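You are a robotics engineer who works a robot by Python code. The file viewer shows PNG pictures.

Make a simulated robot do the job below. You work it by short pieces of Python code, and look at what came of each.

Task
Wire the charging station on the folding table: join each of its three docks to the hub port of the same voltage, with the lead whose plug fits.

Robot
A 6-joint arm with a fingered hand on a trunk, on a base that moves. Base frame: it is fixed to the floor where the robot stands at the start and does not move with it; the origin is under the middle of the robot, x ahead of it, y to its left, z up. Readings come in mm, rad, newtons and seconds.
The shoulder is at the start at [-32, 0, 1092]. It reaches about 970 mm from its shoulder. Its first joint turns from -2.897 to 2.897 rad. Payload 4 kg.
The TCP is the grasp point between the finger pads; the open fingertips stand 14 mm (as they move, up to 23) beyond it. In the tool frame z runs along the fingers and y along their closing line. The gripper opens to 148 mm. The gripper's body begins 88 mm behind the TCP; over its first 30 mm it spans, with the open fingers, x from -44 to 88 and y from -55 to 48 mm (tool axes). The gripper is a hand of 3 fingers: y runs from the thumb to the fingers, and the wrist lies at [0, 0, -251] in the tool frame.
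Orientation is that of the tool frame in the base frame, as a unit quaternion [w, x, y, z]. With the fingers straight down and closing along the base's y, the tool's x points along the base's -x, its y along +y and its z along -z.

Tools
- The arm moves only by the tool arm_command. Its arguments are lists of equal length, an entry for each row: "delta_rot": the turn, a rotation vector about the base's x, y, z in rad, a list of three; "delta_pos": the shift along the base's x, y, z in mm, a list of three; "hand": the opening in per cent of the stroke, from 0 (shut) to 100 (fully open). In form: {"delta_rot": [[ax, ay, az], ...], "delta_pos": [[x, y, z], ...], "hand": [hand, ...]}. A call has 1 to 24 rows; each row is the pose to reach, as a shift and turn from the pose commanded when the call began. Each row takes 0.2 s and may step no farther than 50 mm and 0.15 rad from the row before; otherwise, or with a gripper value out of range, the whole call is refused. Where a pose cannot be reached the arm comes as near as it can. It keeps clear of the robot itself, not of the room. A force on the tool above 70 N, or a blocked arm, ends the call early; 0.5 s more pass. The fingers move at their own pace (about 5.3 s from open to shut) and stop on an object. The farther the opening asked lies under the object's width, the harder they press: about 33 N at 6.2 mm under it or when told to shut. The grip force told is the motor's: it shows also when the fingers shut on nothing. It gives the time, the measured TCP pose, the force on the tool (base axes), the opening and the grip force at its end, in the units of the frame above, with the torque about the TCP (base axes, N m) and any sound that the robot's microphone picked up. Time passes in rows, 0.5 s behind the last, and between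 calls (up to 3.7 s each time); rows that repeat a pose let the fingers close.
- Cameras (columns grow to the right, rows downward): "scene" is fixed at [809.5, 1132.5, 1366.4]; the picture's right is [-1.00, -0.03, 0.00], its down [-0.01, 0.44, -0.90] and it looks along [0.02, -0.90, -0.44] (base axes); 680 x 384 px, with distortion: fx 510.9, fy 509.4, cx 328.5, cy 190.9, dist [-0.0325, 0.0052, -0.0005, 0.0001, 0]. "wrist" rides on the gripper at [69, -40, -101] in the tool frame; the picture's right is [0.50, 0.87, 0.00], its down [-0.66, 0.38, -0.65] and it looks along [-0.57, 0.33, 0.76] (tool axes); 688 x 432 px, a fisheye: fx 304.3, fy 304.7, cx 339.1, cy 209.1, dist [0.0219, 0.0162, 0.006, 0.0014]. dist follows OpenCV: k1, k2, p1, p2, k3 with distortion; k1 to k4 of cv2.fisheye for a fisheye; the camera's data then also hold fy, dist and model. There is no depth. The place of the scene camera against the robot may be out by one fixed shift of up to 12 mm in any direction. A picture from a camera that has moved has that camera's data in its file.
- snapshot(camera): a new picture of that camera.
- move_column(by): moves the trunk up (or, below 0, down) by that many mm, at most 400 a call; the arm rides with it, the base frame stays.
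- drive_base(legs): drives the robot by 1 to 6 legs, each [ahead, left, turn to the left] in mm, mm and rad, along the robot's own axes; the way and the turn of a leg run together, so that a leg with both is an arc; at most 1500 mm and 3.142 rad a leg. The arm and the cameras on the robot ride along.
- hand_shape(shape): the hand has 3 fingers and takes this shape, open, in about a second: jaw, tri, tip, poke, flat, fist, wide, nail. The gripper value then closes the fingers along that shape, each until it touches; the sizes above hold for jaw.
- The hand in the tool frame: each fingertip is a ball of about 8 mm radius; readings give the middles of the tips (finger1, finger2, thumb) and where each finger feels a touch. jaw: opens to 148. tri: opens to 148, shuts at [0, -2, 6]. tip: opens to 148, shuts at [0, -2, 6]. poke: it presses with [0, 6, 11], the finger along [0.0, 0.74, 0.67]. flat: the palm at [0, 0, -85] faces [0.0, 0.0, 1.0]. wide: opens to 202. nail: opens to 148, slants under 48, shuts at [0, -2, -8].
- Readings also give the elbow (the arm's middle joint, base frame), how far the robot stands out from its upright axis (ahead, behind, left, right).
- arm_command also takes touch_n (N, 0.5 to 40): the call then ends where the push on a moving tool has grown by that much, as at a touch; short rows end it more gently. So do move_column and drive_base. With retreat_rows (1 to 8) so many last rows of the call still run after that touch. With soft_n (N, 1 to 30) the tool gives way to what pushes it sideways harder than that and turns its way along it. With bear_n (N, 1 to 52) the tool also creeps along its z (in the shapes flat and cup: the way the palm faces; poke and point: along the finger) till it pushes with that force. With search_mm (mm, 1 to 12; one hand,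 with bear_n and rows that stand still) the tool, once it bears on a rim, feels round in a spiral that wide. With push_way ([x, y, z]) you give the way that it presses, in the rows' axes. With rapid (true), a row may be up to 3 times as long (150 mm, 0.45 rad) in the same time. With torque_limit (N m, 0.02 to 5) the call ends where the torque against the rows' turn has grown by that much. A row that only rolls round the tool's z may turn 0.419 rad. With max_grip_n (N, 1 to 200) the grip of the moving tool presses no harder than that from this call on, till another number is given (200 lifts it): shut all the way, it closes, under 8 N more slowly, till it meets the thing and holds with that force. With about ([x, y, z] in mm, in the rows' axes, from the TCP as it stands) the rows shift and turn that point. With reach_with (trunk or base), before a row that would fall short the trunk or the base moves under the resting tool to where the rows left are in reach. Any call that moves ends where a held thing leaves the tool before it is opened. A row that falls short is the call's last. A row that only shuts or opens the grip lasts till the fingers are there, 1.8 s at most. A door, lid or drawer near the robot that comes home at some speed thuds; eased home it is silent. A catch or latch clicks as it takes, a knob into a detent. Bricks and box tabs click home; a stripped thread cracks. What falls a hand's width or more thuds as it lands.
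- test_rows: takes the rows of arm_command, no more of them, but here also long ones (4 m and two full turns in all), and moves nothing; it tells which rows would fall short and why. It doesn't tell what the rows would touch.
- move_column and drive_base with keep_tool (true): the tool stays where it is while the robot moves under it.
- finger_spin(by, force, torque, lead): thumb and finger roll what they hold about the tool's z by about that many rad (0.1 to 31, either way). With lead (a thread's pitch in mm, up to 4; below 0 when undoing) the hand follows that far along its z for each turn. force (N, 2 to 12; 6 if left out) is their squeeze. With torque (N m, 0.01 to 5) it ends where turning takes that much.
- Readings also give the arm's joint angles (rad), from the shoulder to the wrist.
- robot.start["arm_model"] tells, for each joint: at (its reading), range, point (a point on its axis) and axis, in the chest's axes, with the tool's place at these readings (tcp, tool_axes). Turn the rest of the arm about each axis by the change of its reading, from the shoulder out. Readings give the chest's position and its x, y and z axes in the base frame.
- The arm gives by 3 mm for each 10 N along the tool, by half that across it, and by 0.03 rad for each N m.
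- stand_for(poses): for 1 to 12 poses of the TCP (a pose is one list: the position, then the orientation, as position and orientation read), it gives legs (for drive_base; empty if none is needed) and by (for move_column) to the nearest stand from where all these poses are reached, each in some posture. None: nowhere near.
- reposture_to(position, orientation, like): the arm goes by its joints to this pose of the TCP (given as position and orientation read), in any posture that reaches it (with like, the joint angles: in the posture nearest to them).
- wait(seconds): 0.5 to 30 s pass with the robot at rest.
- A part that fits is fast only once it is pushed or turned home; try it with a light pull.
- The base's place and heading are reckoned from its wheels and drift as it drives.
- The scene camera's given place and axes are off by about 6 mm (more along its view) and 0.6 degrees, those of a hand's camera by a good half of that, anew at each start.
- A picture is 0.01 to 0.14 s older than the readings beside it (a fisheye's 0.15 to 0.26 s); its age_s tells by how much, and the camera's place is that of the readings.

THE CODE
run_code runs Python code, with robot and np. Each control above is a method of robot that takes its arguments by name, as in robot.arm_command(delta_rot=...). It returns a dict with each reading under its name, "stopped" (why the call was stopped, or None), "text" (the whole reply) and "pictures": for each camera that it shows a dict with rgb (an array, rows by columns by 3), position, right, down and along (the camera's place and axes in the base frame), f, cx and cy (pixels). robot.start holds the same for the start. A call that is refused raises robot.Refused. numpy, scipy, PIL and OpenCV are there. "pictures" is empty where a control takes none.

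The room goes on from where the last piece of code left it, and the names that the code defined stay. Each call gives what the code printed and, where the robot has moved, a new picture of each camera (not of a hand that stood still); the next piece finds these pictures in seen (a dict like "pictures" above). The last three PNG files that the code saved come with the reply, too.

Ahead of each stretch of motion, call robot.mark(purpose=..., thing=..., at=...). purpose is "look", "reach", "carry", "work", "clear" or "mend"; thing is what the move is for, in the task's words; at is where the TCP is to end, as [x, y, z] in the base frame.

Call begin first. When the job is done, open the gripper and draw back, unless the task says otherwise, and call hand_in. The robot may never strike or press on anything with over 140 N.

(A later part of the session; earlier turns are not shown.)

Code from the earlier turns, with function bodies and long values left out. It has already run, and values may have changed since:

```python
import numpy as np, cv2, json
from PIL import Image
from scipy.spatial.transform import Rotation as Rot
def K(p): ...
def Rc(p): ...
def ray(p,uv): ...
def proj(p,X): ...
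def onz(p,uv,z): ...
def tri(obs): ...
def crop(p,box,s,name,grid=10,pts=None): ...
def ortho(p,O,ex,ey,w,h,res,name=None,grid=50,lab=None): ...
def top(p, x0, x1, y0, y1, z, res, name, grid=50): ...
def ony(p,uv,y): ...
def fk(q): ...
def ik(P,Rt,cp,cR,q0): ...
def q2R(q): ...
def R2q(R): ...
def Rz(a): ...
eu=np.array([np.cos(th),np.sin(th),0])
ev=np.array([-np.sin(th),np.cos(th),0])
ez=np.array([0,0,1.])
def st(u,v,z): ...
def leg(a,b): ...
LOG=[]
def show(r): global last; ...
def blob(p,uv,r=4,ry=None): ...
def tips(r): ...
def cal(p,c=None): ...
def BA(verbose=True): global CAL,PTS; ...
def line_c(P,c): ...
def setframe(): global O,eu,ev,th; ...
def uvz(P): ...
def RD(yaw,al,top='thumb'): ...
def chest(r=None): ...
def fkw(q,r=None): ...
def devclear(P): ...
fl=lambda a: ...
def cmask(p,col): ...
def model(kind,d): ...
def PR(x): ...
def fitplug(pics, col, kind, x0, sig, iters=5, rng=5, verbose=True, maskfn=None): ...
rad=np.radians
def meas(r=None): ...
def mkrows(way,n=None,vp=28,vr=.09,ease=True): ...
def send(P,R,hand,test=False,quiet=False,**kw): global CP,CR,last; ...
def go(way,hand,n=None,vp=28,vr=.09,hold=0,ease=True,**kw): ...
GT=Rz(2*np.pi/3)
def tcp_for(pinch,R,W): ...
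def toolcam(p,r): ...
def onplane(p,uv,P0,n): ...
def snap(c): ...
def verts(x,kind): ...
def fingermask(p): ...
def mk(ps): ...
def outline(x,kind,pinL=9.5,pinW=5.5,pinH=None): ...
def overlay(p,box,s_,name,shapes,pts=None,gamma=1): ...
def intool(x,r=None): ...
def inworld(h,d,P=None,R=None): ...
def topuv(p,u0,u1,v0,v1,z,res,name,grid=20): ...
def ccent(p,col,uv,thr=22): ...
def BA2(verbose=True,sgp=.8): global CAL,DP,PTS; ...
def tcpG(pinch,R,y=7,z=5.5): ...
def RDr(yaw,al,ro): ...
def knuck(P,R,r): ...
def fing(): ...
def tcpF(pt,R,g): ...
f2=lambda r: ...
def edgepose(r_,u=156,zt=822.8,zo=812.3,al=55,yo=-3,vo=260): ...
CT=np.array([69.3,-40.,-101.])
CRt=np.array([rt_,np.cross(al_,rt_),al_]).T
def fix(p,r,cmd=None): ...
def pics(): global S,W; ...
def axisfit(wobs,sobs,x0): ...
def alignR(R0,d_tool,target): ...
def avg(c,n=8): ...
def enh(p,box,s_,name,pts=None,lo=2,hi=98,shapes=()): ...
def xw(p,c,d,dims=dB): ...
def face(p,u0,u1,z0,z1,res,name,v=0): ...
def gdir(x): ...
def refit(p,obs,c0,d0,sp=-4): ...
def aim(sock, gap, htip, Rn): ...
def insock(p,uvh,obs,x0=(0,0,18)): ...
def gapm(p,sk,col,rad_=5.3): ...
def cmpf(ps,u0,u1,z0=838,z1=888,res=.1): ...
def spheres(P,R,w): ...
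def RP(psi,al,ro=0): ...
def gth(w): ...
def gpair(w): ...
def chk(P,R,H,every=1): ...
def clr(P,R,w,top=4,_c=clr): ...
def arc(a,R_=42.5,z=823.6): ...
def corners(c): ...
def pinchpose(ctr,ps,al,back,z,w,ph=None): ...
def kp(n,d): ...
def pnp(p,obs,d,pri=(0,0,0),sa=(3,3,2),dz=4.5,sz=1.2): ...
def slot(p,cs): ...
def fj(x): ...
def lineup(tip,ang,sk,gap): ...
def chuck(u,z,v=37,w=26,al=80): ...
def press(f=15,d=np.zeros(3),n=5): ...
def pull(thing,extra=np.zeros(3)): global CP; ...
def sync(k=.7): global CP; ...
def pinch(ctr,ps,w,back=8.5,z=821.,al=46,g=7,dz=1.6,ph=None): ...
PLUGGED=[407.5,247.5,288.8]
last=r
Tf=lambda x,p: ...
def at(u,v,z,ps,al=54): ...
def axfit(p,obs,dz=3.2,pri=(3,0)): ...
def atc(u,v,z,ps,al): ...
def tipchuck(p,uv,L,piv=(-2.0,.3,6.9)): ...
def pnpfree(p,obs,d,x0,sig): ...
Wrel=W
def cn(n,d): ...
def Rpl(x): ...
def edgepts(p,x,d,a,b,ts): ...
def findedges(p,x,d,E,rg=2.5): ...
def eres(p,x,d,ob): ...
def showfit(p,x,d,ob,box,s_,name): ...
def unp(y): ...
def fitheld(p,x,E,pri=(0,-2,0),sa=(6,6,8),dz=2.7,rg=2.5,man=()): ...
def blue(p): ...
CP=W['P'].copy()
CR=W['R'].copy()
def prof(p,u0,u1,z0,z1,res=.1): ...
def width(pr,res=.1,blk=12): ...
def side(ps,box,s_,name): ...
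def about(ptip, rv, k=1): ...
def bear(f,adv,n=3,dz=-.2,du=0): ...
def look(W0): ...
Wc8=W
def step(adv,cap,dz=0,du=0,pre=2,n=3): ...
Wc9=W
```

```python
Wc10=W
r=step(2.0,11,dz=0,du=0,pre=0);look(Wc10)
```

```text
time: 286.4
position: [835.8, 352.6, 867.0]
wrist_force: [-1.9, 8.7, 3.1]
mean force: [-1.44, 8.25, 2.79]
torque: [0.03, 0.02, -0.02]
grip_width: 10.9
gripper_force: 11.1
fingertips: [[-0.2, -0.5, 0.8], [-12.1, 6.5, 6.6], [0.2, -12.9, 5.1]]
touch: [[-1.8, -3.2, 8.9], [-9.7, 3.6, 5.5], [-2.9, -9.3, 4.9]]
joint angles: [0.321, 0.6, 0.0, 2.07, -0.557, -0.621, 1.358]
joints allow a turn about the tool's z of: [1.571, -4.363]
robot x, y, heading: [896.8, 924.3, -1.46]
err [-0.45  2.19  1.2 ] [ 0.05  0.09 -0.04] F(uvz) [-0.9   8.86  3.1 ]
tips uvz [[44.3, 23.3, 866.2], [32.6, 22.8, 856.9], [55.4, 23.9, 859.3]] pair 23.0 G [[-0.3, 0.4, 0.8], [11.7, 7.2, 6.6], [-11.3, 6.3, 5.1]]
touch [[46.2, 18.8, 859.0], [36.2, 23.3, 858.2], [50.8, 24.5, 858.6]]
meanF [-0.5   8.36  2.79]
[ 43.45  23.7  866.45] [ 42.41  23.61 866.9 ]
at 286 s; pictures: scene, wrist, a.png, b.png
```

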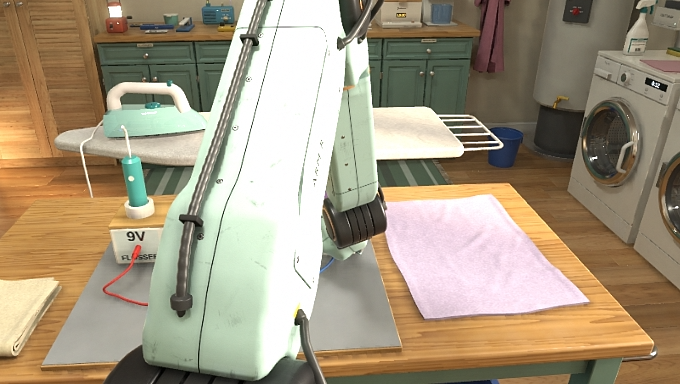

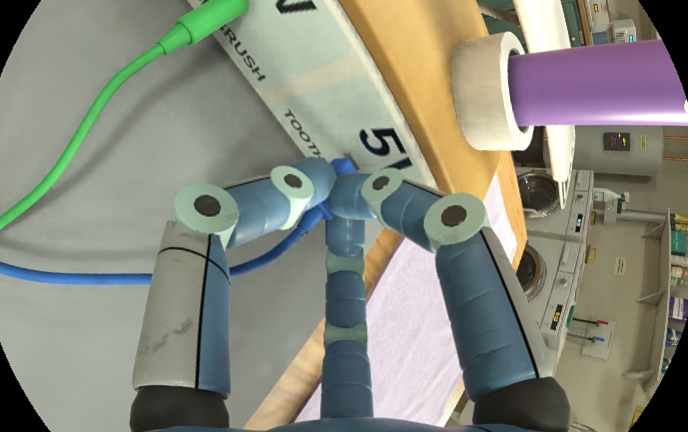

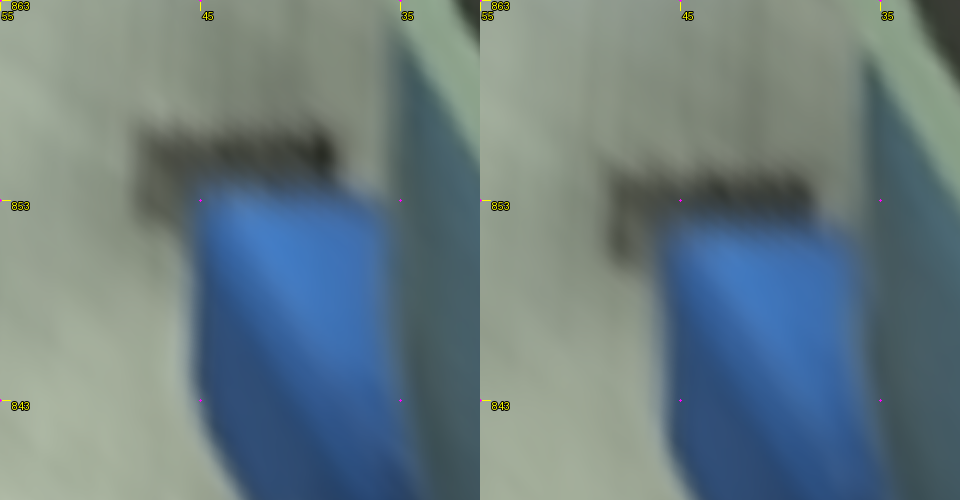

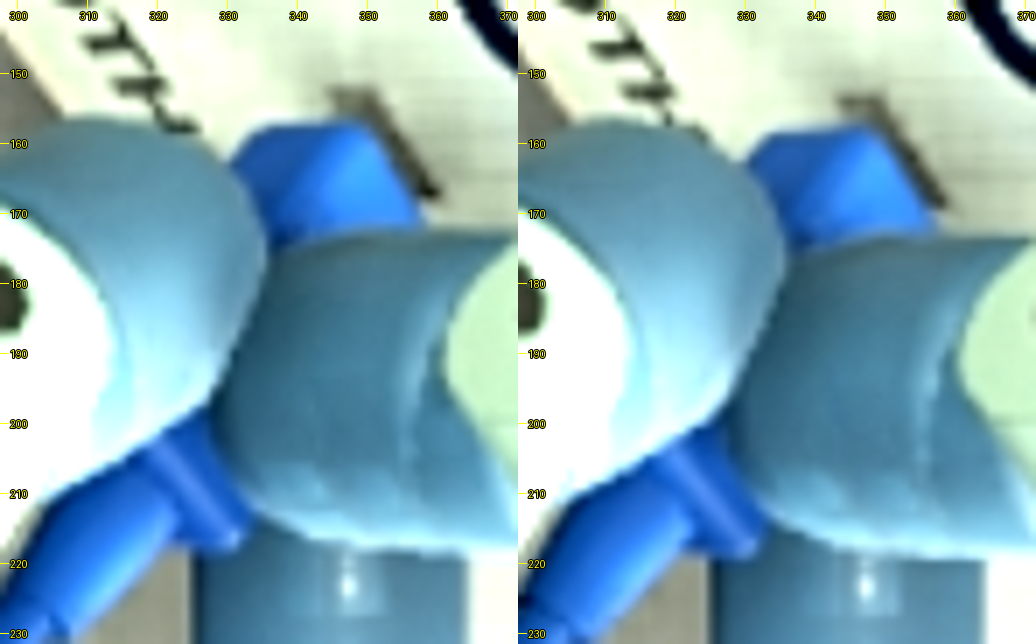

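```python
Wc11=W
r=step(2.2,13,dz=-.1,du=-.1,pre=1);look(Wc11)
```

```text
time: 287.6
position: [835.0, 348.7, 866.7]
wrist_force: [-1.2, 10.0, 3.5]
mean force: [-2.43, 10.29, 4.14]
torque: [0.03, 0.01, -0.01]
grip_width: 10.8
gripper_force: 12.9
fingertips: [[-0.2, -0.5, 0.8], [-12.1, 6.5, 6.6], [0.2, -12.9, 5.1]]
touch: [[-2.4, -2.2, 9.7], [-9.3, 2.1, 6.0], [-2.8, -9.1, 4.2]]
joint angles: [0.321, 0.604, 0.0, 2.065, -0.557, -0.62, 1.36]
joints allow a turn about the tool's z of: [1.571, -4.363]
robot x, y, heading: [896.8, 924.3, -1.46]
err [-1.4   0.48  1.  ] [ 0.05  0.09 -0.04] F(uvz) [-0.06 10.07  3.5 ]
tips uvz [[43.0, 19.5, 865.9], [31.3, 19.0, 856.6], [54.2, 20.1, 859.0]] pair 23.0 G [[-0.3, 0.4, 0.8], [11.7, 7.2, 6.6], [-11.3, 6.3, 5.1]]
touch [[43.8, 14.3, 858.1], [36.5, 19.5, 857.3], [49.4, 21.2, 858.8]]
meanF [-1.25 10.5   4.14]
[ 42.99  19.93 866.24] [ 43.45  23.7  866.45]
at 288 s; pictures: scene, wrist, a.png, b.png
```

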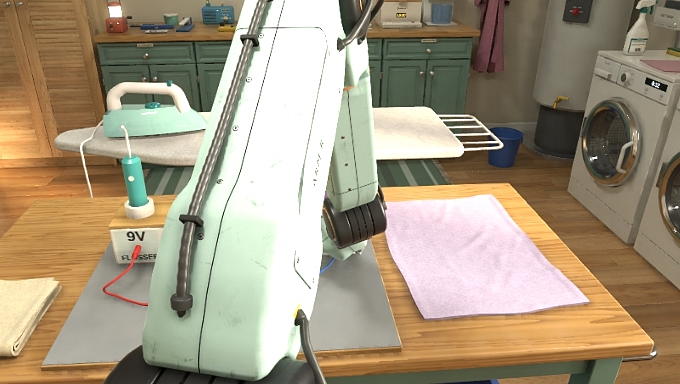

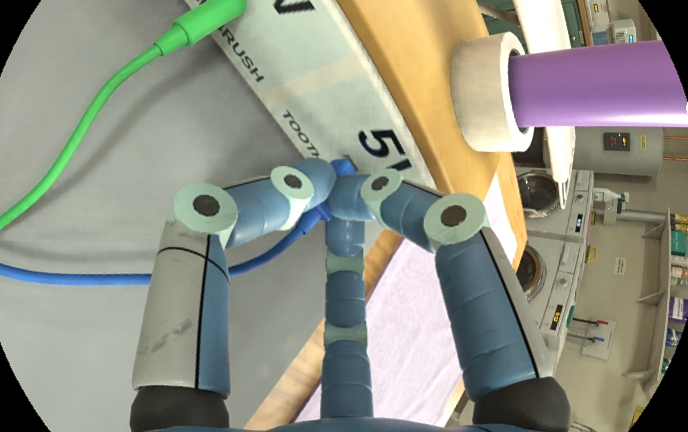

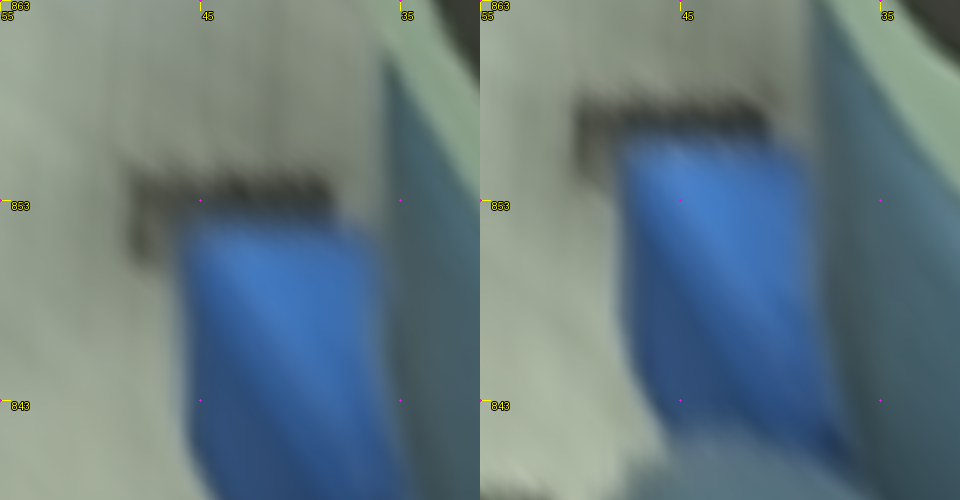

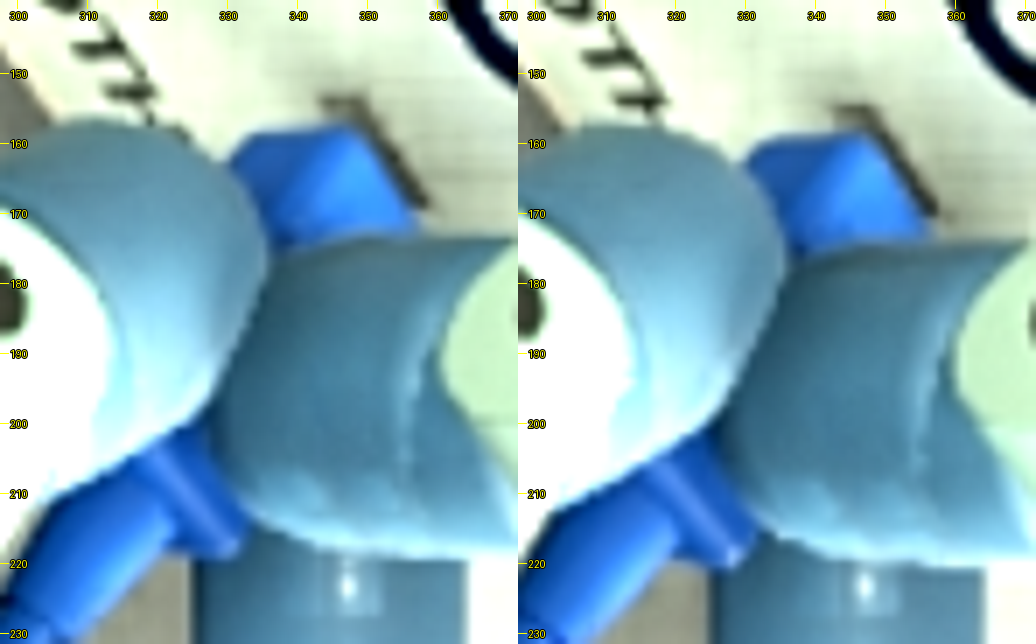

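```python
Wc12=W
r=step(3.0,15,dz=0,du=-.4,pre=0,n=2);look(Wc12)
```

```text
time: 288.3
position: [835.6, 346.5, 866.5]
wrist_force: [-2.4, 8.9, 2.7]
torque: [0.05, -0.02, -0.03]
grip_width: 11.0
gripper_force: 15.3
fingertips: [[-0.2, -0.5, 0.8], [-12.1, 6.5, 6.6], [0.2, -13.5, 4.7]]
touch: [[-2.6, -2.6, 9.1], [-8.5, 2.7, 5.9], [-2.8, -9.0, 4.9]]
joint angles: [0.318, 0.607, 0.0, 2.053, -0.56, -0.613, 1.365]
joints allow a turn about the tool's z of: [1.571, -4.363]
robot x, y, heading: [896.8, 924.3, -1.46]
heard: snap
err [-0.75  1.31  0.8 ] [-0.    0.23 -0.11] F(uvz) [-1.38  9.11  2.7 ]
tips uvz [[43.4, 17.3, 865.7], [31.6, 16.8, 856.4], [55.0, 18.4, 858.8]] pair 23.6 G [[-0.3, 0.4, 0.8], [11.7, 7.2, 6.6], [-11.8, 6.6, 4.7]]
touch [[44.3, 12.8, 858.0], [36.7, 16.6, 857.9], [49.6, 18.3, 858.2]]
meanF [-1.38  9.11  2.7 ]
[ 42.87  17.46 866.69] [ 42.99  19.93 866.24]
at 288 s; pictures: scene, wrist, a.png, b.png
```

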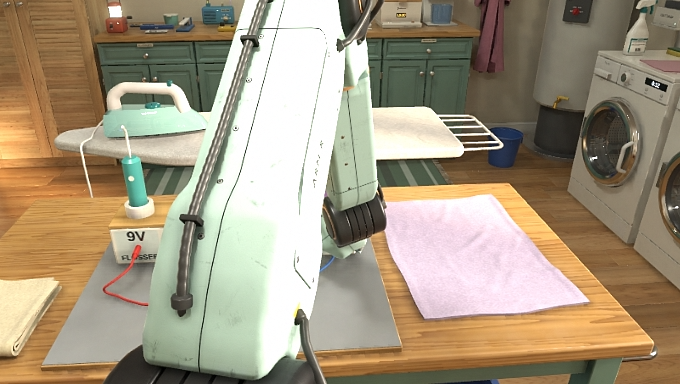

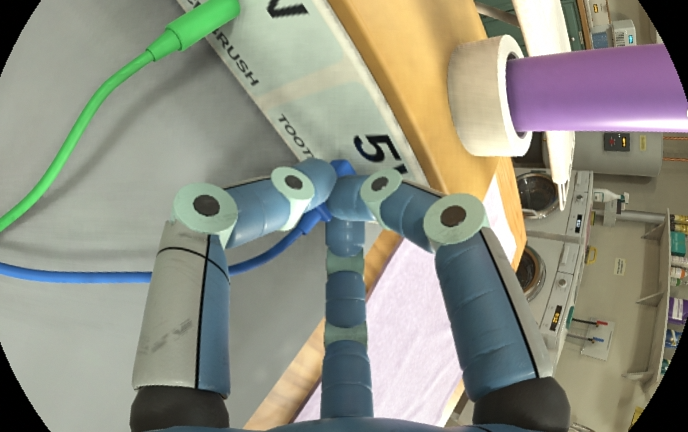

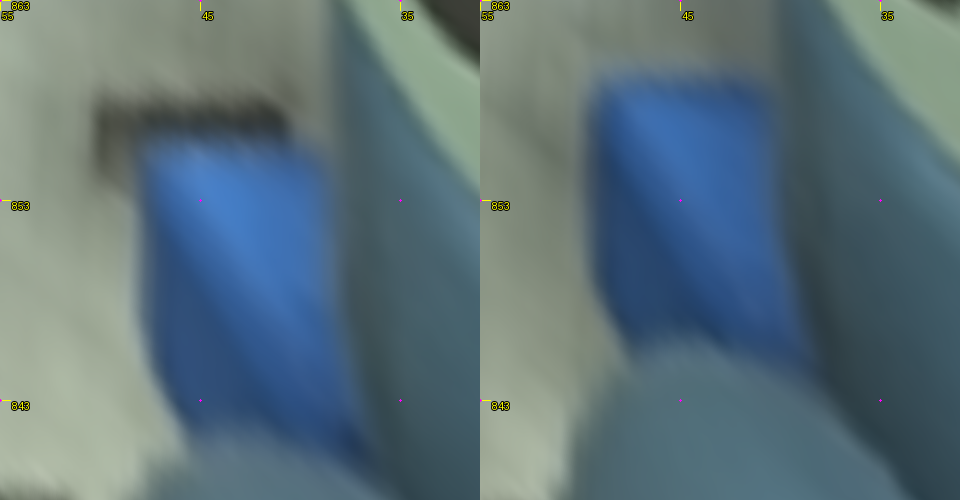

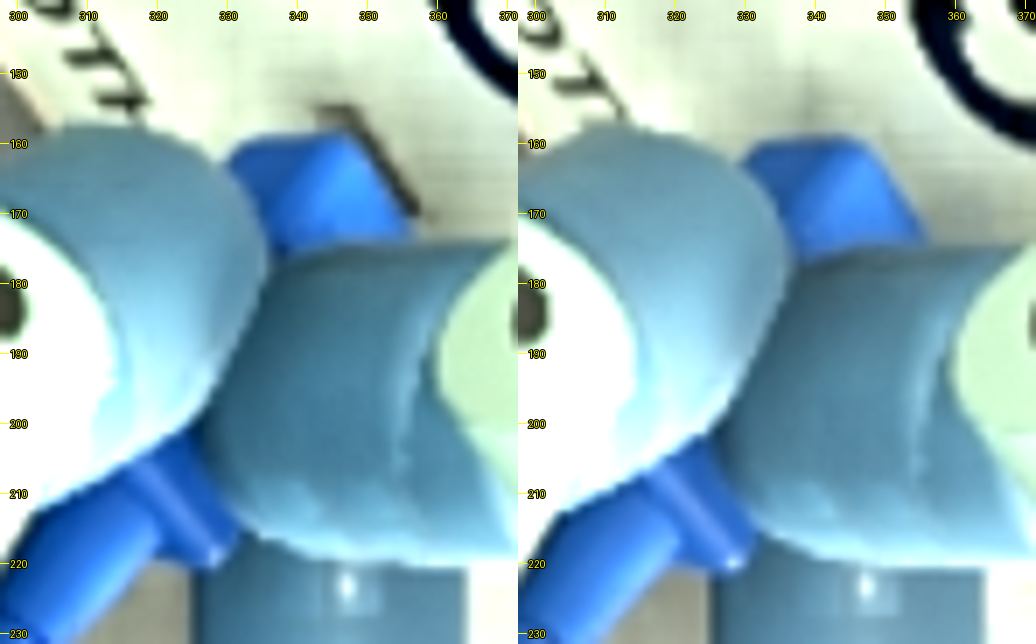

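```python
Wc13=W
r=pull('blue USB-C plug in the 5V toothbrush dock',extra=-.6*ev-.3*ez);pics();W['rgb']=avg('wrist',6)['rgb'];cmpf((Wc13,W),25,65,840,885,.08);side((Wc13,W),(298,140,372,232),7,'b.png');print(uvz(W['P']))
```

```text
time: 290.0
position: [834.1, 347.7, 865.5]
wrist_force: [0.8, -1.2, 1.2]
mean force: [0.07, -0.6, 1.9]
torque: [-0.06, 0.0, -0.03]
grip_width: 10.5
gripper_force: 15.4
fingertips: [[-0.2, 0.0, 2.6], [-10.6, 7.6, 6.4], [0.0, -12.6, 4.8]]
touch: [[-2.0, -1.0, 10.4], [-9.7, 2.9, 6.0], [-3.2, -8.8, 5.4]]
joint angles: [0.321, 0.607, 0.0, 2.063, -0.557, -0.625, 1.358]
joints allow a turn about the tool's z of: [1.571, -4.363]
robot x, y, heading: [896.8, 924.3, -1.46]
err [-1.27 -0.79 -0.7 ] [-0.12  0.09  0.06] F(uvz) [ 0.66 -1.28  1.2 ]
tips uvz [[41.7, 17.0, 863.7], [30.1, 17.0, 856.9], [52.8, 19.5, 857.9]] pair 22.9 G [[0.1, 0.2, 2.6], [11.9, 5.4, 6.4], [-10.9, 6.3, 4.8]]
touch [[42.0, 12.3, 857.2], [34.6, 18.5, 856.1], [48.0, 19.4, 856.7]]
[ 41.95  19.11 865.08]
at 290 s; pictures: scene, wrist, a.png, b.png
```

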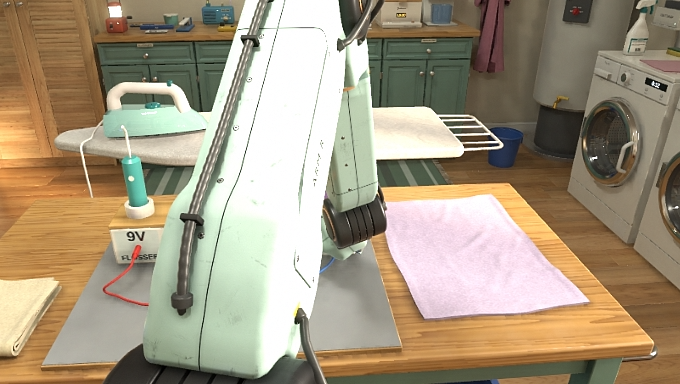

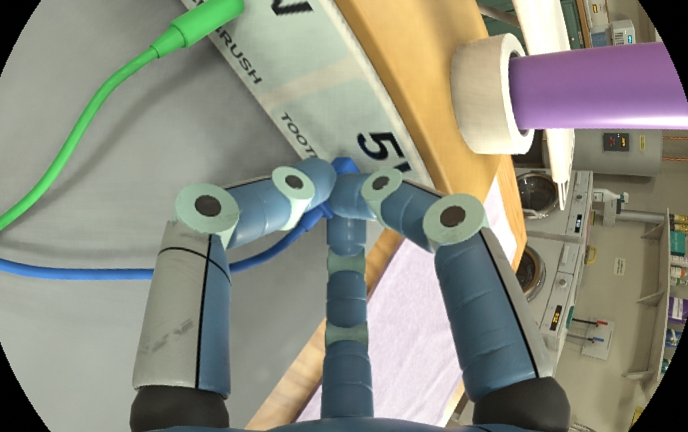

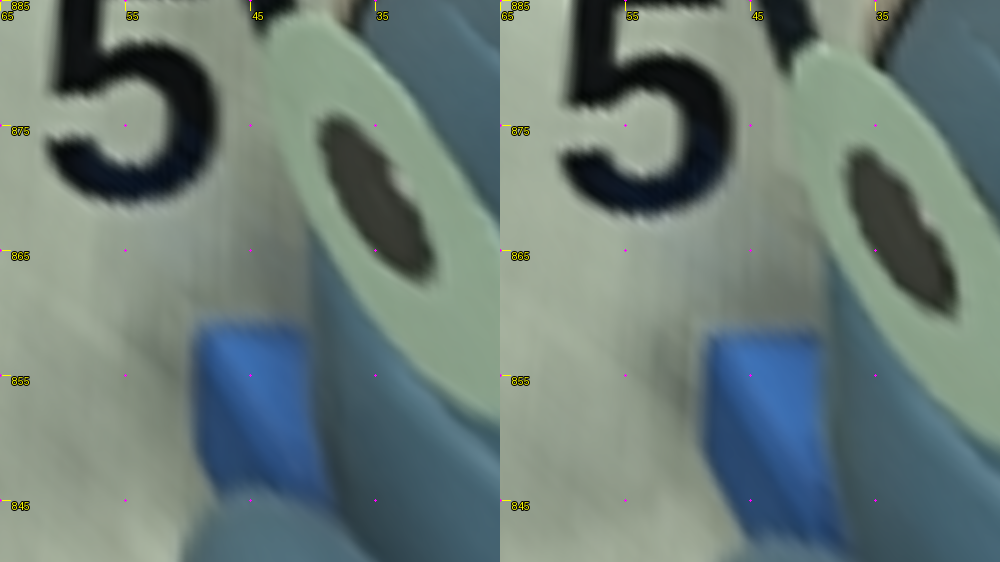

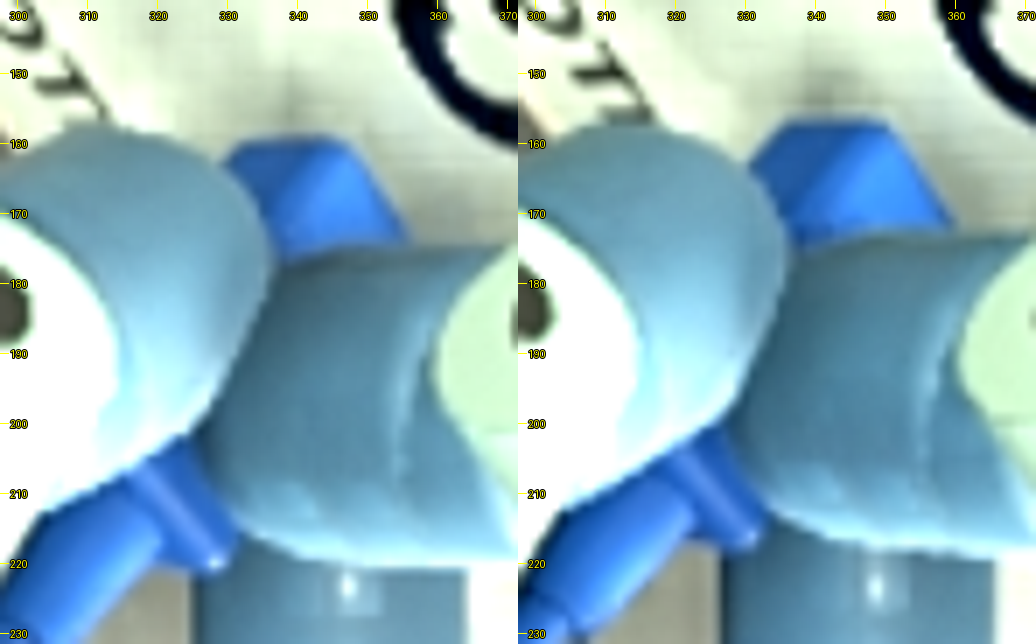

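```python
Wc14=W
r=go([(CP+2.0*ev+.3*ez,CR)],0,n=2,hold=2);fing();pics();W['rgb']=avg('wrist',6)['rgb'];cmpf((Wc13,W),25,65,840,885,.08);print(uvz(W['P']),np.array([eu,ev,ez])@np.array(r['mean force']))
```

```text
time: 290.9
position: [834.1, 348.2, 865.8]
wrist_force: [0.6, -5.1, 0.1]
mean force: [0.06, -5.2, 0.8]
torque: [-0.11, 0.0, -0.05]
grip_width: 10.1
gripper_force: 14.6
fingertips: [[-0.2, 0.0, 2.6], [-10.6, 7.6, 6.4], [0.6, -12.0, 5.0]]
touch: [[-2.2, 0.0, 10.4], [-9.1, 3.6, 6.2], [-2.9, -7.4, 5.0]]
joint angles: [0.321, 0.606, 0.0, 2.066, -0.555, -0.63, 1.356]
joints allow a turn about the tool's z of: [1.571, -4.363]
robot x, y, heading: [896.8, 924.3, -1.46]
err [-1.05 -2.27 -0.7 ] [-0.25  0.1  -0.01] F(uvz) [ 0.02 -5.14  0.1 ]
tips uvz [[41.7, 17.5, 864.0], [30.1, 17.5, 857.2], [52.6, 19.3, 858.7]] pair 22.6 G [[0.1, 0.2, 2.6], [11.9, 5.4, 6.4], [-10.7, 5.5, 5.0]]
touch [[41.0, 12.5, 857.8], [34.4, 18.2, 857.0], [46.9, 19.6, 858.0]]
[ 42.31  19.27 865.56] [-0.53 -5.17  0.8 ]
at 291 s; pictures: scene, wrist, a.png
```

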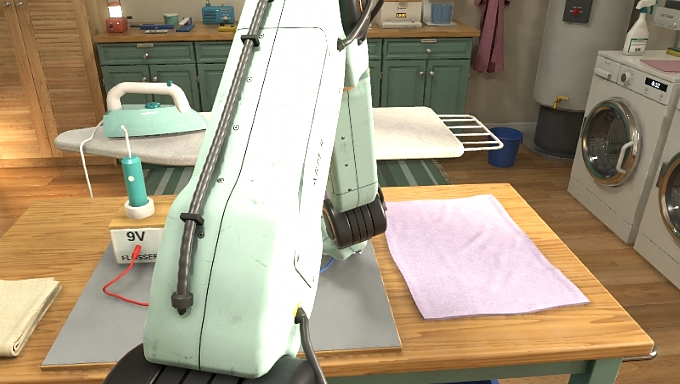

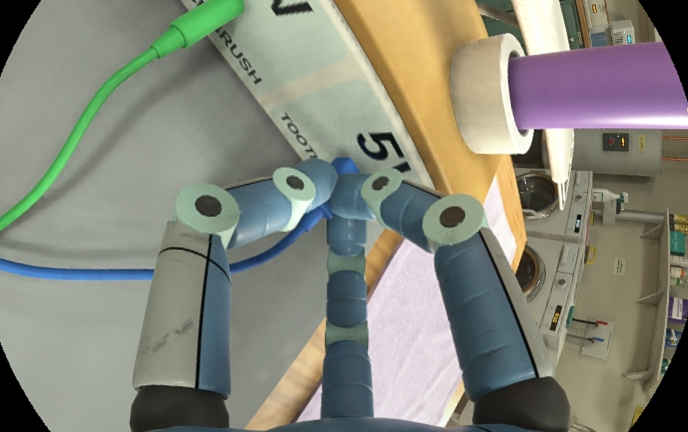

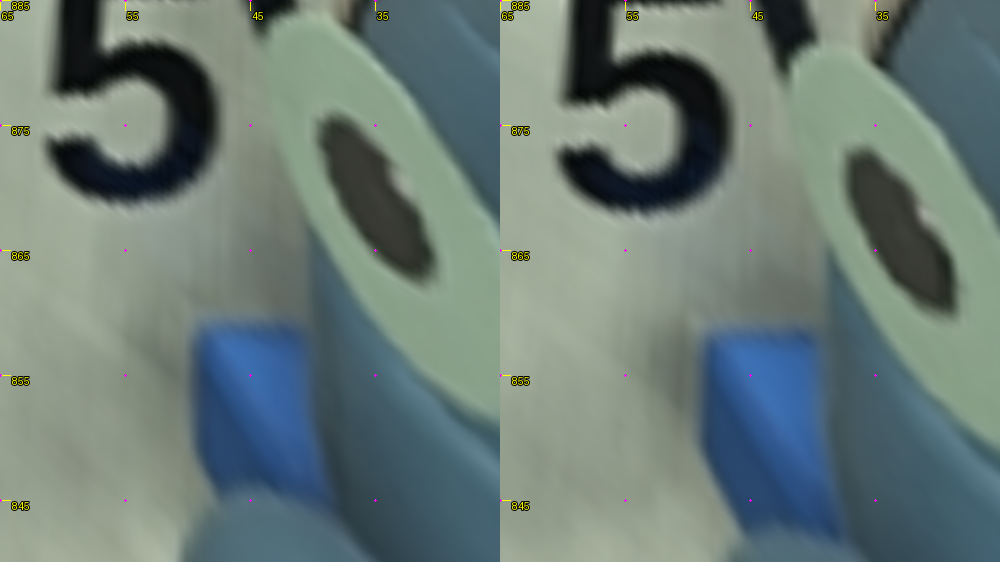

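```python
Wc15=W
F=np.array([eu,ev,ez])@np.array(last['mean force'])
CP=W['P']-.5*F[1]*ev-.4*F[0]*eu-.3*F[2]*ez;CR=W['R'].copy()
g=[0,6.5,5.7];m=W['P']+W['R']@GT@np.array(g);print(uvz(m))
tl=lambda a:Rot.from_rotvec(-eu*rad(a)).as_matrix()@CR
rows=[(m+1.5*ev,tl(2),6),(m+2*ev,tl(8),11),(m+4*ev+.5*ez,tl(13),16),(m+8*ev+3*ez,tl(15),21),(m+15*ev+12*ez,tl(15),25),(m+24*ev+26*ez,tl(14),28)]
P0=np.array([tcpF(a,b,g) for a,b,c in rows]);R0=np.array([b for a,b,c in rows]);H0=[c for a,b,c in rows]
_CP,_CR=CP.copy(),CR.copy();CP,CR=P0[-1],R0[-1]
Pe=st(110,150,990);P1,R1=mkrows([(Pe,RP(95,56))],n=10);CP,CR=_CP,_CR
P=np.vstack([P0,P1]);R=np.concatenate([R0,R1]);H=H0+[min(75,33+5*i) for i in range(10)]
PLUGGED.append(43);chk(P,R,H);send(P,R,H,test=True)
```

```text
[ 42.59  18.9  856.93]
0 [ 42.  21. 866.] [ 0.33  0.62  0.    2.08 -0.53 -0.69  1.32] 0.0 [(-5.7, 'th_0', 'plug43'), (-5.3, 'f2_0', 'plug43')]
1 [ 42.  22. 865.] [ 0.34  0.66 -0.    2.12 -0.47 -0.86  1.24] 0.0 [(-4.3, 'th_0', 'plug43'), (-3.7, 'f2_0', 'plug43')]
2 [ 42.  25. 866.] [ 0.35  0.7  -0.    2.14 -0.44 -1.01  1.2 ] 0.0 [(-2.4, 'th_0', 'plug43'), (-1.8, 'f2_0', 'plug43')]
3 [ 42.  29. 868.] [ 0.35  0.71  0.    2.16 -0.43 -1.07  1.18] 0.0 [(0.1, 'th_0', 'plug43'), (0.6, 'f2_0', 'plug43')]
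4 [ 42.  36. 877.] [ 0.36  0.68 -0.    2.19 -0.44 -1.07  1.18] 0.0 [(5.7, 'th_0', 'plug43'), (5.8, 'f2_0', 'plug43')]
5 [ 42.  45. 891.] [ 0.37  0.63  0.    2.23 -0.46 -1.04  1.2 ] 0.0 [(17.6, 'f2_0', 'plug43'), (18.3, 'th_0', 'plug43')]
6 [ 47.  52. 898.] [ 0.36  0.6  -0.    2.25 -0.46 -1.02  1.2 ] 0.0 [(23.3, 'f2_0', 'plug43'), (28.3, 'th_0', 'plug43')]
7 [ 53.  61. 906.] [ 0.36  0.56  0.    2.29 -0.46 -1.01  1.2 ] 0.0 [(33.1, 'f2_0', 'plug43'), (42.6, 'th_0', 'plug43')]
8 [ 60.  72. 917.] [ 0.36  0.51  0.    2.33 -0.47 -0.98  1.2 ] 0.0 [(46.6, 'f2_0', 'plug43'), (58.4, 'f1_0', 'station')]
9 [ 68.  85. 928.] [ 0.35  0.45 -0.    2.38 -0.47 -0.95  1.2 ] 0.0 [(62.8, 'f2_0', 'plug43'), (71.3, 'th_0', 'plug130')]
10 [ 76.  98. 941.] [ 0.34  0.38  0.    2.42 -0.48 -0.91  1.21] 0.0 [(80.2, 'f2_0', 'plug43'), (85.4, 'th_0', 'plug130')]
11 [ 85. 111. 953.] [ 0.33  0.32 -0.    2.46 -0.49 -0.87  1.22] 0.0 [(98.0, 'f2_0', 'plug43'), (99.8, 'f1_0', 'dev129')]
12 [ 93. 123. 965.] [ 0.32  0.25 -0.    2.5  -0.5  -0.82  1.24] 0.0 [(107.5, 'f1_0', 'dev129'), (115.1, 'f2_0', 'plug43')]
13 [100. 134. 975.] [ 0.31  0.19  0.    2.53 -0.51 -0.78  1.26] 0.0 [(115.0, 'f1_0', 'dev129'), (125.1, 'f1_1', 'dev129')]
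14 [106. 143. 984.] [ 0.31  0.14  0.    2.55 -0.53 -0.74  1.28] 0.0 [(121.3, 'f1_0', 'dev129'), (131.2, 'f1_1', 'dev129')]
15 [110. 150. 990.] [ 0.3   0.1  -0.    2.57 -0.54 -0.71  1.29] 0.0 [(126.5, 'f1_0', 'dev129'), (136.5, 'f1_1', 'dev129')]
every row is in reach
fingertips at the last pose, as now bent (base frame): [[887.0, 484.0, 989.0], [875.0, 482.0, 983.0], [897.0, 487.0, 983.0]]
at 291 s; pictures: scene, wrist
```

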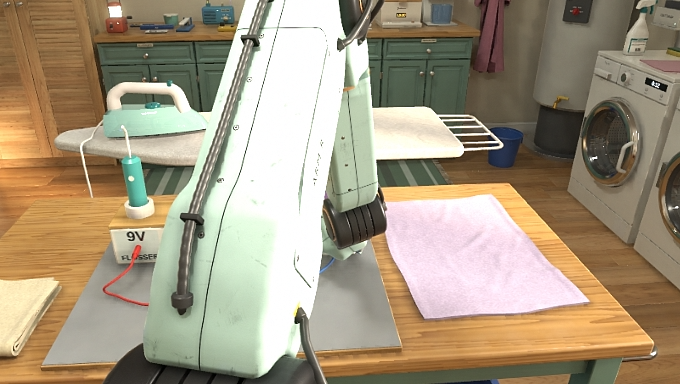

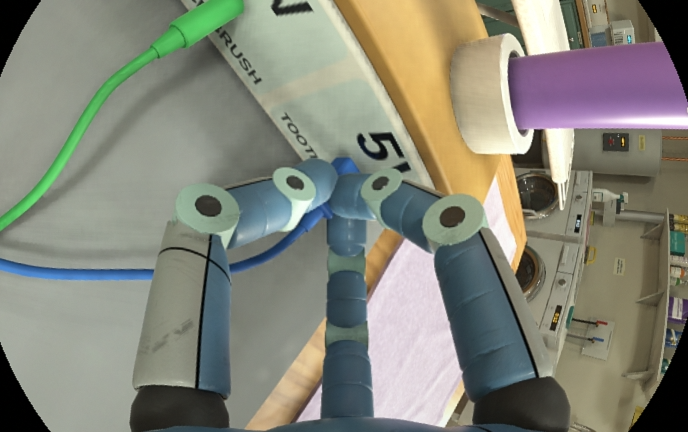

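```python
robot.mark(purpose='clear',thing='blue USB-C plug in the 5V toothbrush dock',at=fl(Pe))
r=send(P,R,H,max_grip_n=200);fing();pics();W['rgb']=avg('wrist',8)['rgb'];Sa=avg('scene',6)
face(W,-10,460,790,930,.4,'a.png') if False else ortho(cal(W),st(460,0,940),-eu,-ez,480,170,.4,'a.png',50,(460,-1,940,-1))
Image.fromarray(np.clip(W['rgb'],0,255).astype(np.uint8)).resize((1376,864),Image.BICUBIC).save('b.png')
```

```text
time: 295.5
position: [886.2, 484.5, 990.0]
wrist_force: [-0.5, 0.4, 0.6]
torque: [0.02, 0.0, -0.01]
grip_width: 74.4
gripper_force: 0.1
fingertips: [[39.3, 23.2, 6.5], [-39.4, 21.9, 5.6], [0.0, -45.5, 5.7]]
joint angles: [0.298, 0.098, 0.0, 2.564, -0.539, -0.7, 1.295]
joints allow a turn about the tool's z of: [1.571, -4.189]
robot x, y, heading: [896.8, 924.3, -1.46]
err [-0.94 -1.14  0.  ] [ 0.06  0.1  -0.1 ] F(uvz) [-0.45  0.45  0.6 ]
tips uvz [[111.2, 118.1, 1024.2], [69.7, 154.0, 967.7], [147.5, 160.3, 967.9]] pair 78.1 G [[0.4, -45.6, 6.5], [38.7, 23.2, 5.6], [-39.4, 22.7, 5.7]]
at 296 s; pictures: scene, wrist, a.png, b.png
```

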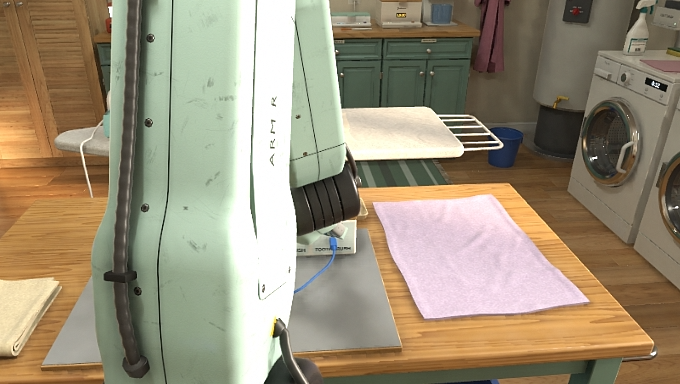

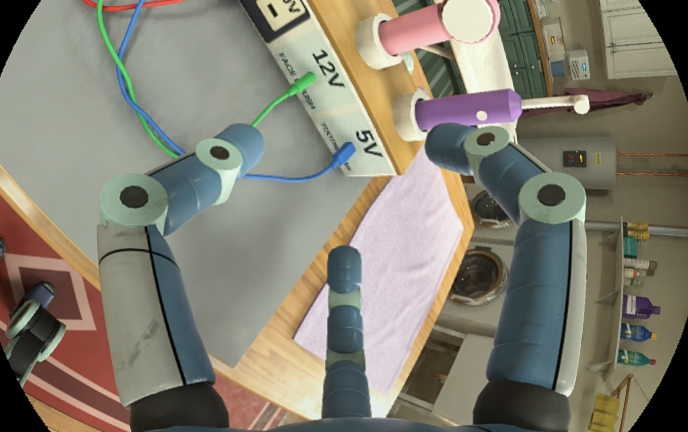

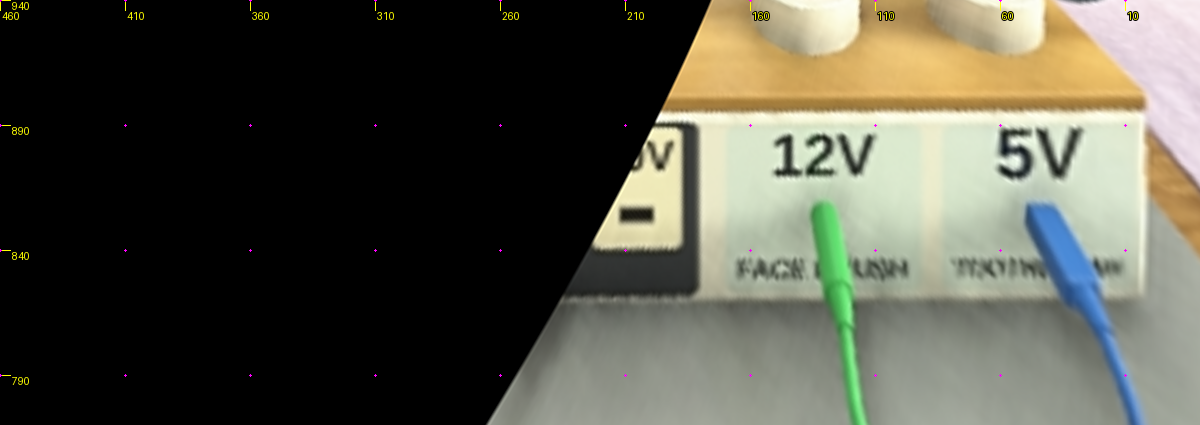

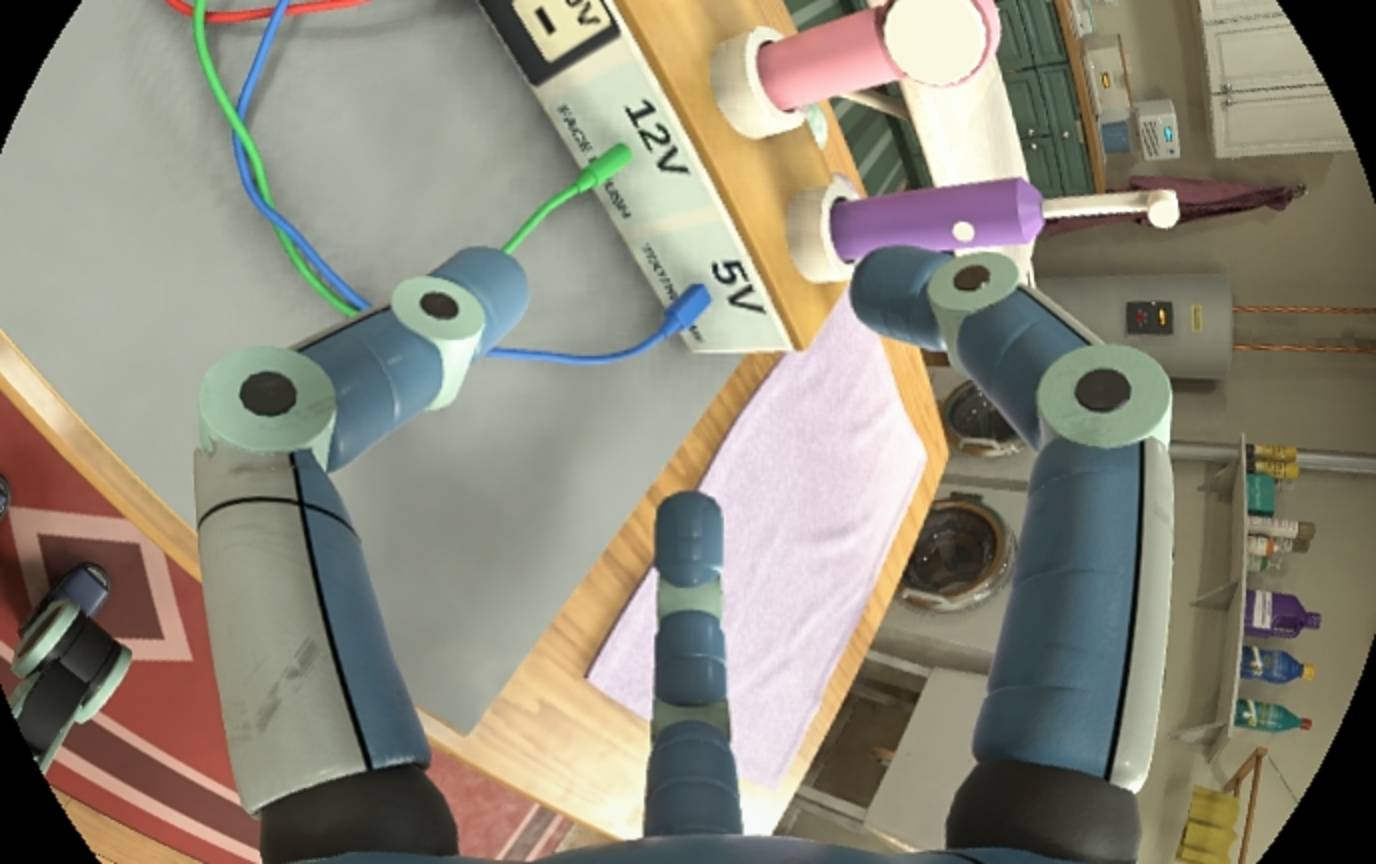

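```python
for ps_,al_ in ((130,52),(140,50),(150,50),(160,50)):
    Pq=st(110,165,1005);Rq=RP(ps_,al_);q=dict(W);q['position']=Pq+Rq@CT;q['right'],q['down'],q['along']=(Rq@CRt).T
    print(ps_,proj(cal(q),np.array([st(u,10,853) for u in (407.5,330.7,288.8,247.5,130,43)])).round(0).tolist());chk([Pq],[Rq],120)
print([(n,proj(cal(q),c)[0].round(0).tolist()) for n,c,rr in spheres(Pq,Rq,120) if n[:2] in('f1','th')])
ortho(cal(Wrel),st(440,0,910),-eu,-ez,260,100,.25,'a.png',50,(440,-1,910,-1));
```

```text
130 [[337.0, -64.0], [340.0, -14.0], [342.0, 17.0], [344.0, 49.0], [349.0, 152.0], [352.0, 229.0]]
0 [ 110.  165. 1005.] [ 0.57  0.18  0.    2.3  -1.66 -0.93  1.73] 0.0 [(137.0, 'f1_0', 'dev129'), (146.4, 'f2_0', 'plug43')]
140 [[374.0, -35.0], [370.0, 12.0], [368.0, 41.0], [365.0, 73.0], [355.0, 173.0], [347.0, 250.0]]
0 [ 110.  165. 1005.] [ 0.58  0.22 -0.    2.19 -1.86 -1.01  1.78] 0.0 [(141.7, 'f2_0', 'plug43'), (142.0, 'f1_0', 'dev129')]
150 [[397.0, 1.0], [388.0, 44.0], [382.0, 72.0], [375.0, 101.0], [354.0, 197.0], [336.0, 273.0]]
0 [ 110.  165. 1005.] [ 0.58  0.29 -0.    2.07 -2.   -1.12  1.77] 0.0 [(135.3, 'f2_0', 'station'), (137.4, 'f2_0', 'plug43')]
160 [[414.0, 38.0], [400.0, 78.0], [392.0, 103.0], [382.0, 130.0], [349.0, 221.0], [322.0, 295.0]]
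0 [ 110.  165. 1005.] [ 0.57  0.35  0.    1.96 -2.13 -1.23  1.76] 0.0 [(129.3, 'f2_0', 'station'), (131.0, 'f2_0', 'dev129')]
[('f1_0', [496.0, 122.0]), ('f1_1', [543.0, 137.0]), ('f1_2', [572.0, 193.0]), ('f1_3', [500.0, 430.0]), ('f1_m', [557.0, 162.0]), ('f1_p', [551.0, 294.0]), ('th_0', [191.0, 123.0]), ('th_1', [144.0, 138.0]), ('th_2', [117.0, 195.0]), ('th_3', [200.0, 436.0]), ('th_m', [131.0, 164.0]), ('th_p', [143.0, 298.0])]
at 296 s; pictures: a.png
```

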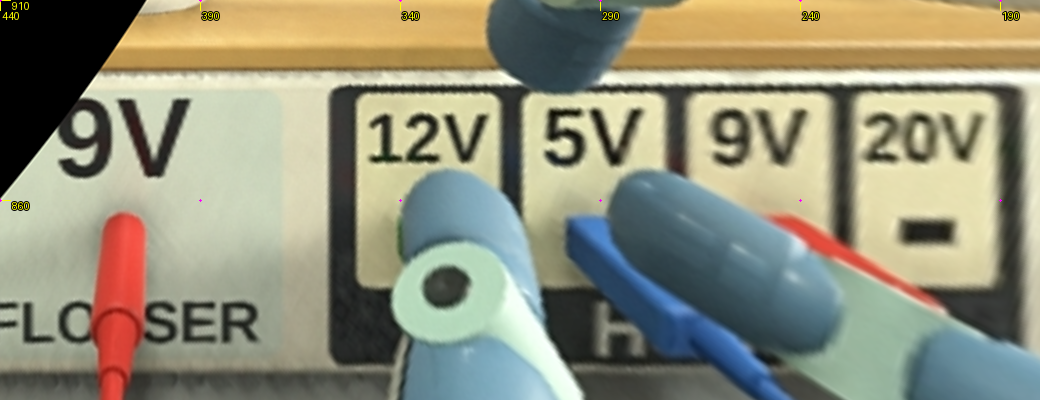

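```python
Pq=st(110,175,1005);Rq=RP(155,50)
P,R=mkrows([(Pq,Rq)],n=11);chk(P,R,130,3)
robot.mark(purpose='look',thing='all six plugs of the charging station',at=fl(Pq))
r=send(P,R,148);pics();W['rgb']=avg('wrist',8)['rgb'];Sa=avg('scene',6)
ortho(cal(W),st(460,0,940),-eu,-ez,480,170,.4,'a.png',50,(460,-1,940,-1))
Image.fromarray(np.clip(W['rgb'],0,255).astype(np.uint8)).crop((190,0,520,350)).rotate(75,expand=True,resample=Image.BICUBIC).resize((1270,1230),Image.BICUBIC).save('b.png')
```

```text
0 [110. 151. 991.] [ 0.34  0.1  -0.    2.55 -0.67 -0.72  1.35] 0.0 [(113.0, 'f1_0', 'dev129'), (125.8, 'f1_1', 'dev129')]
3 [110. 158. 995.] [ 0.5   0.14 -0.    2.45 -1.24 -0.81  1.56] 0.0 [(122.3, 'f1_0', 'dev129'), (133.9, 'f1_1', 'dev129')]
6 [ 110.  167. 1000.] [ 0.59  0.21  0.    2.26 -1.73 -0.98  1.7 ] 0.0 [(138.1, 'f2_0', 'plug43'), (140.1, 'f1_0', 'dev129')]
9 [ 110.  174. 1004.] [ 0.6   0.29  0.    2.08 -2.02 -1.14  1.75] 0.0 [(137.5, 'f2_0', 'plug43'), (137.5, 'f2_0', 'station')]
10 [ 110.  175. 1005.] [ 0.59  0.3  -0.    2.05 -2.07 -1.18  1.75] 0.0 [(136.9, 'f2_0', 'station'), (137.8, 'f2_0', 'plug43')]
time: 298.0
position: [882.9, 511.1, 1005.1]
wrist_force: [-0.1, -0.3, 0.4]
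torque: [0.01, 0.01, 0.05]
grip_width: 146.9
gripper_force: 0.1
fingertips: [[72.0, 41.4, 6.0], [-70.3, 40.1, 6.1], [-0.1, -81.8, 6.0]]
joint angles: [0.593, 0.298, 0.0, 2.051, -2.065, -1.171, 1.747]
joints allow a turn about the tool's z of: [1.222, -4.712]
robot x, y, heading: [896.8, 924.3, -1.46]
err [-1.4   0.63  0.1 ] [-0.23  0.21 -0.25] F(uvz) [-0.13 -0.29  0.4 ]
at 298 s; pictures: scene, wrist, a.png, b.png
```

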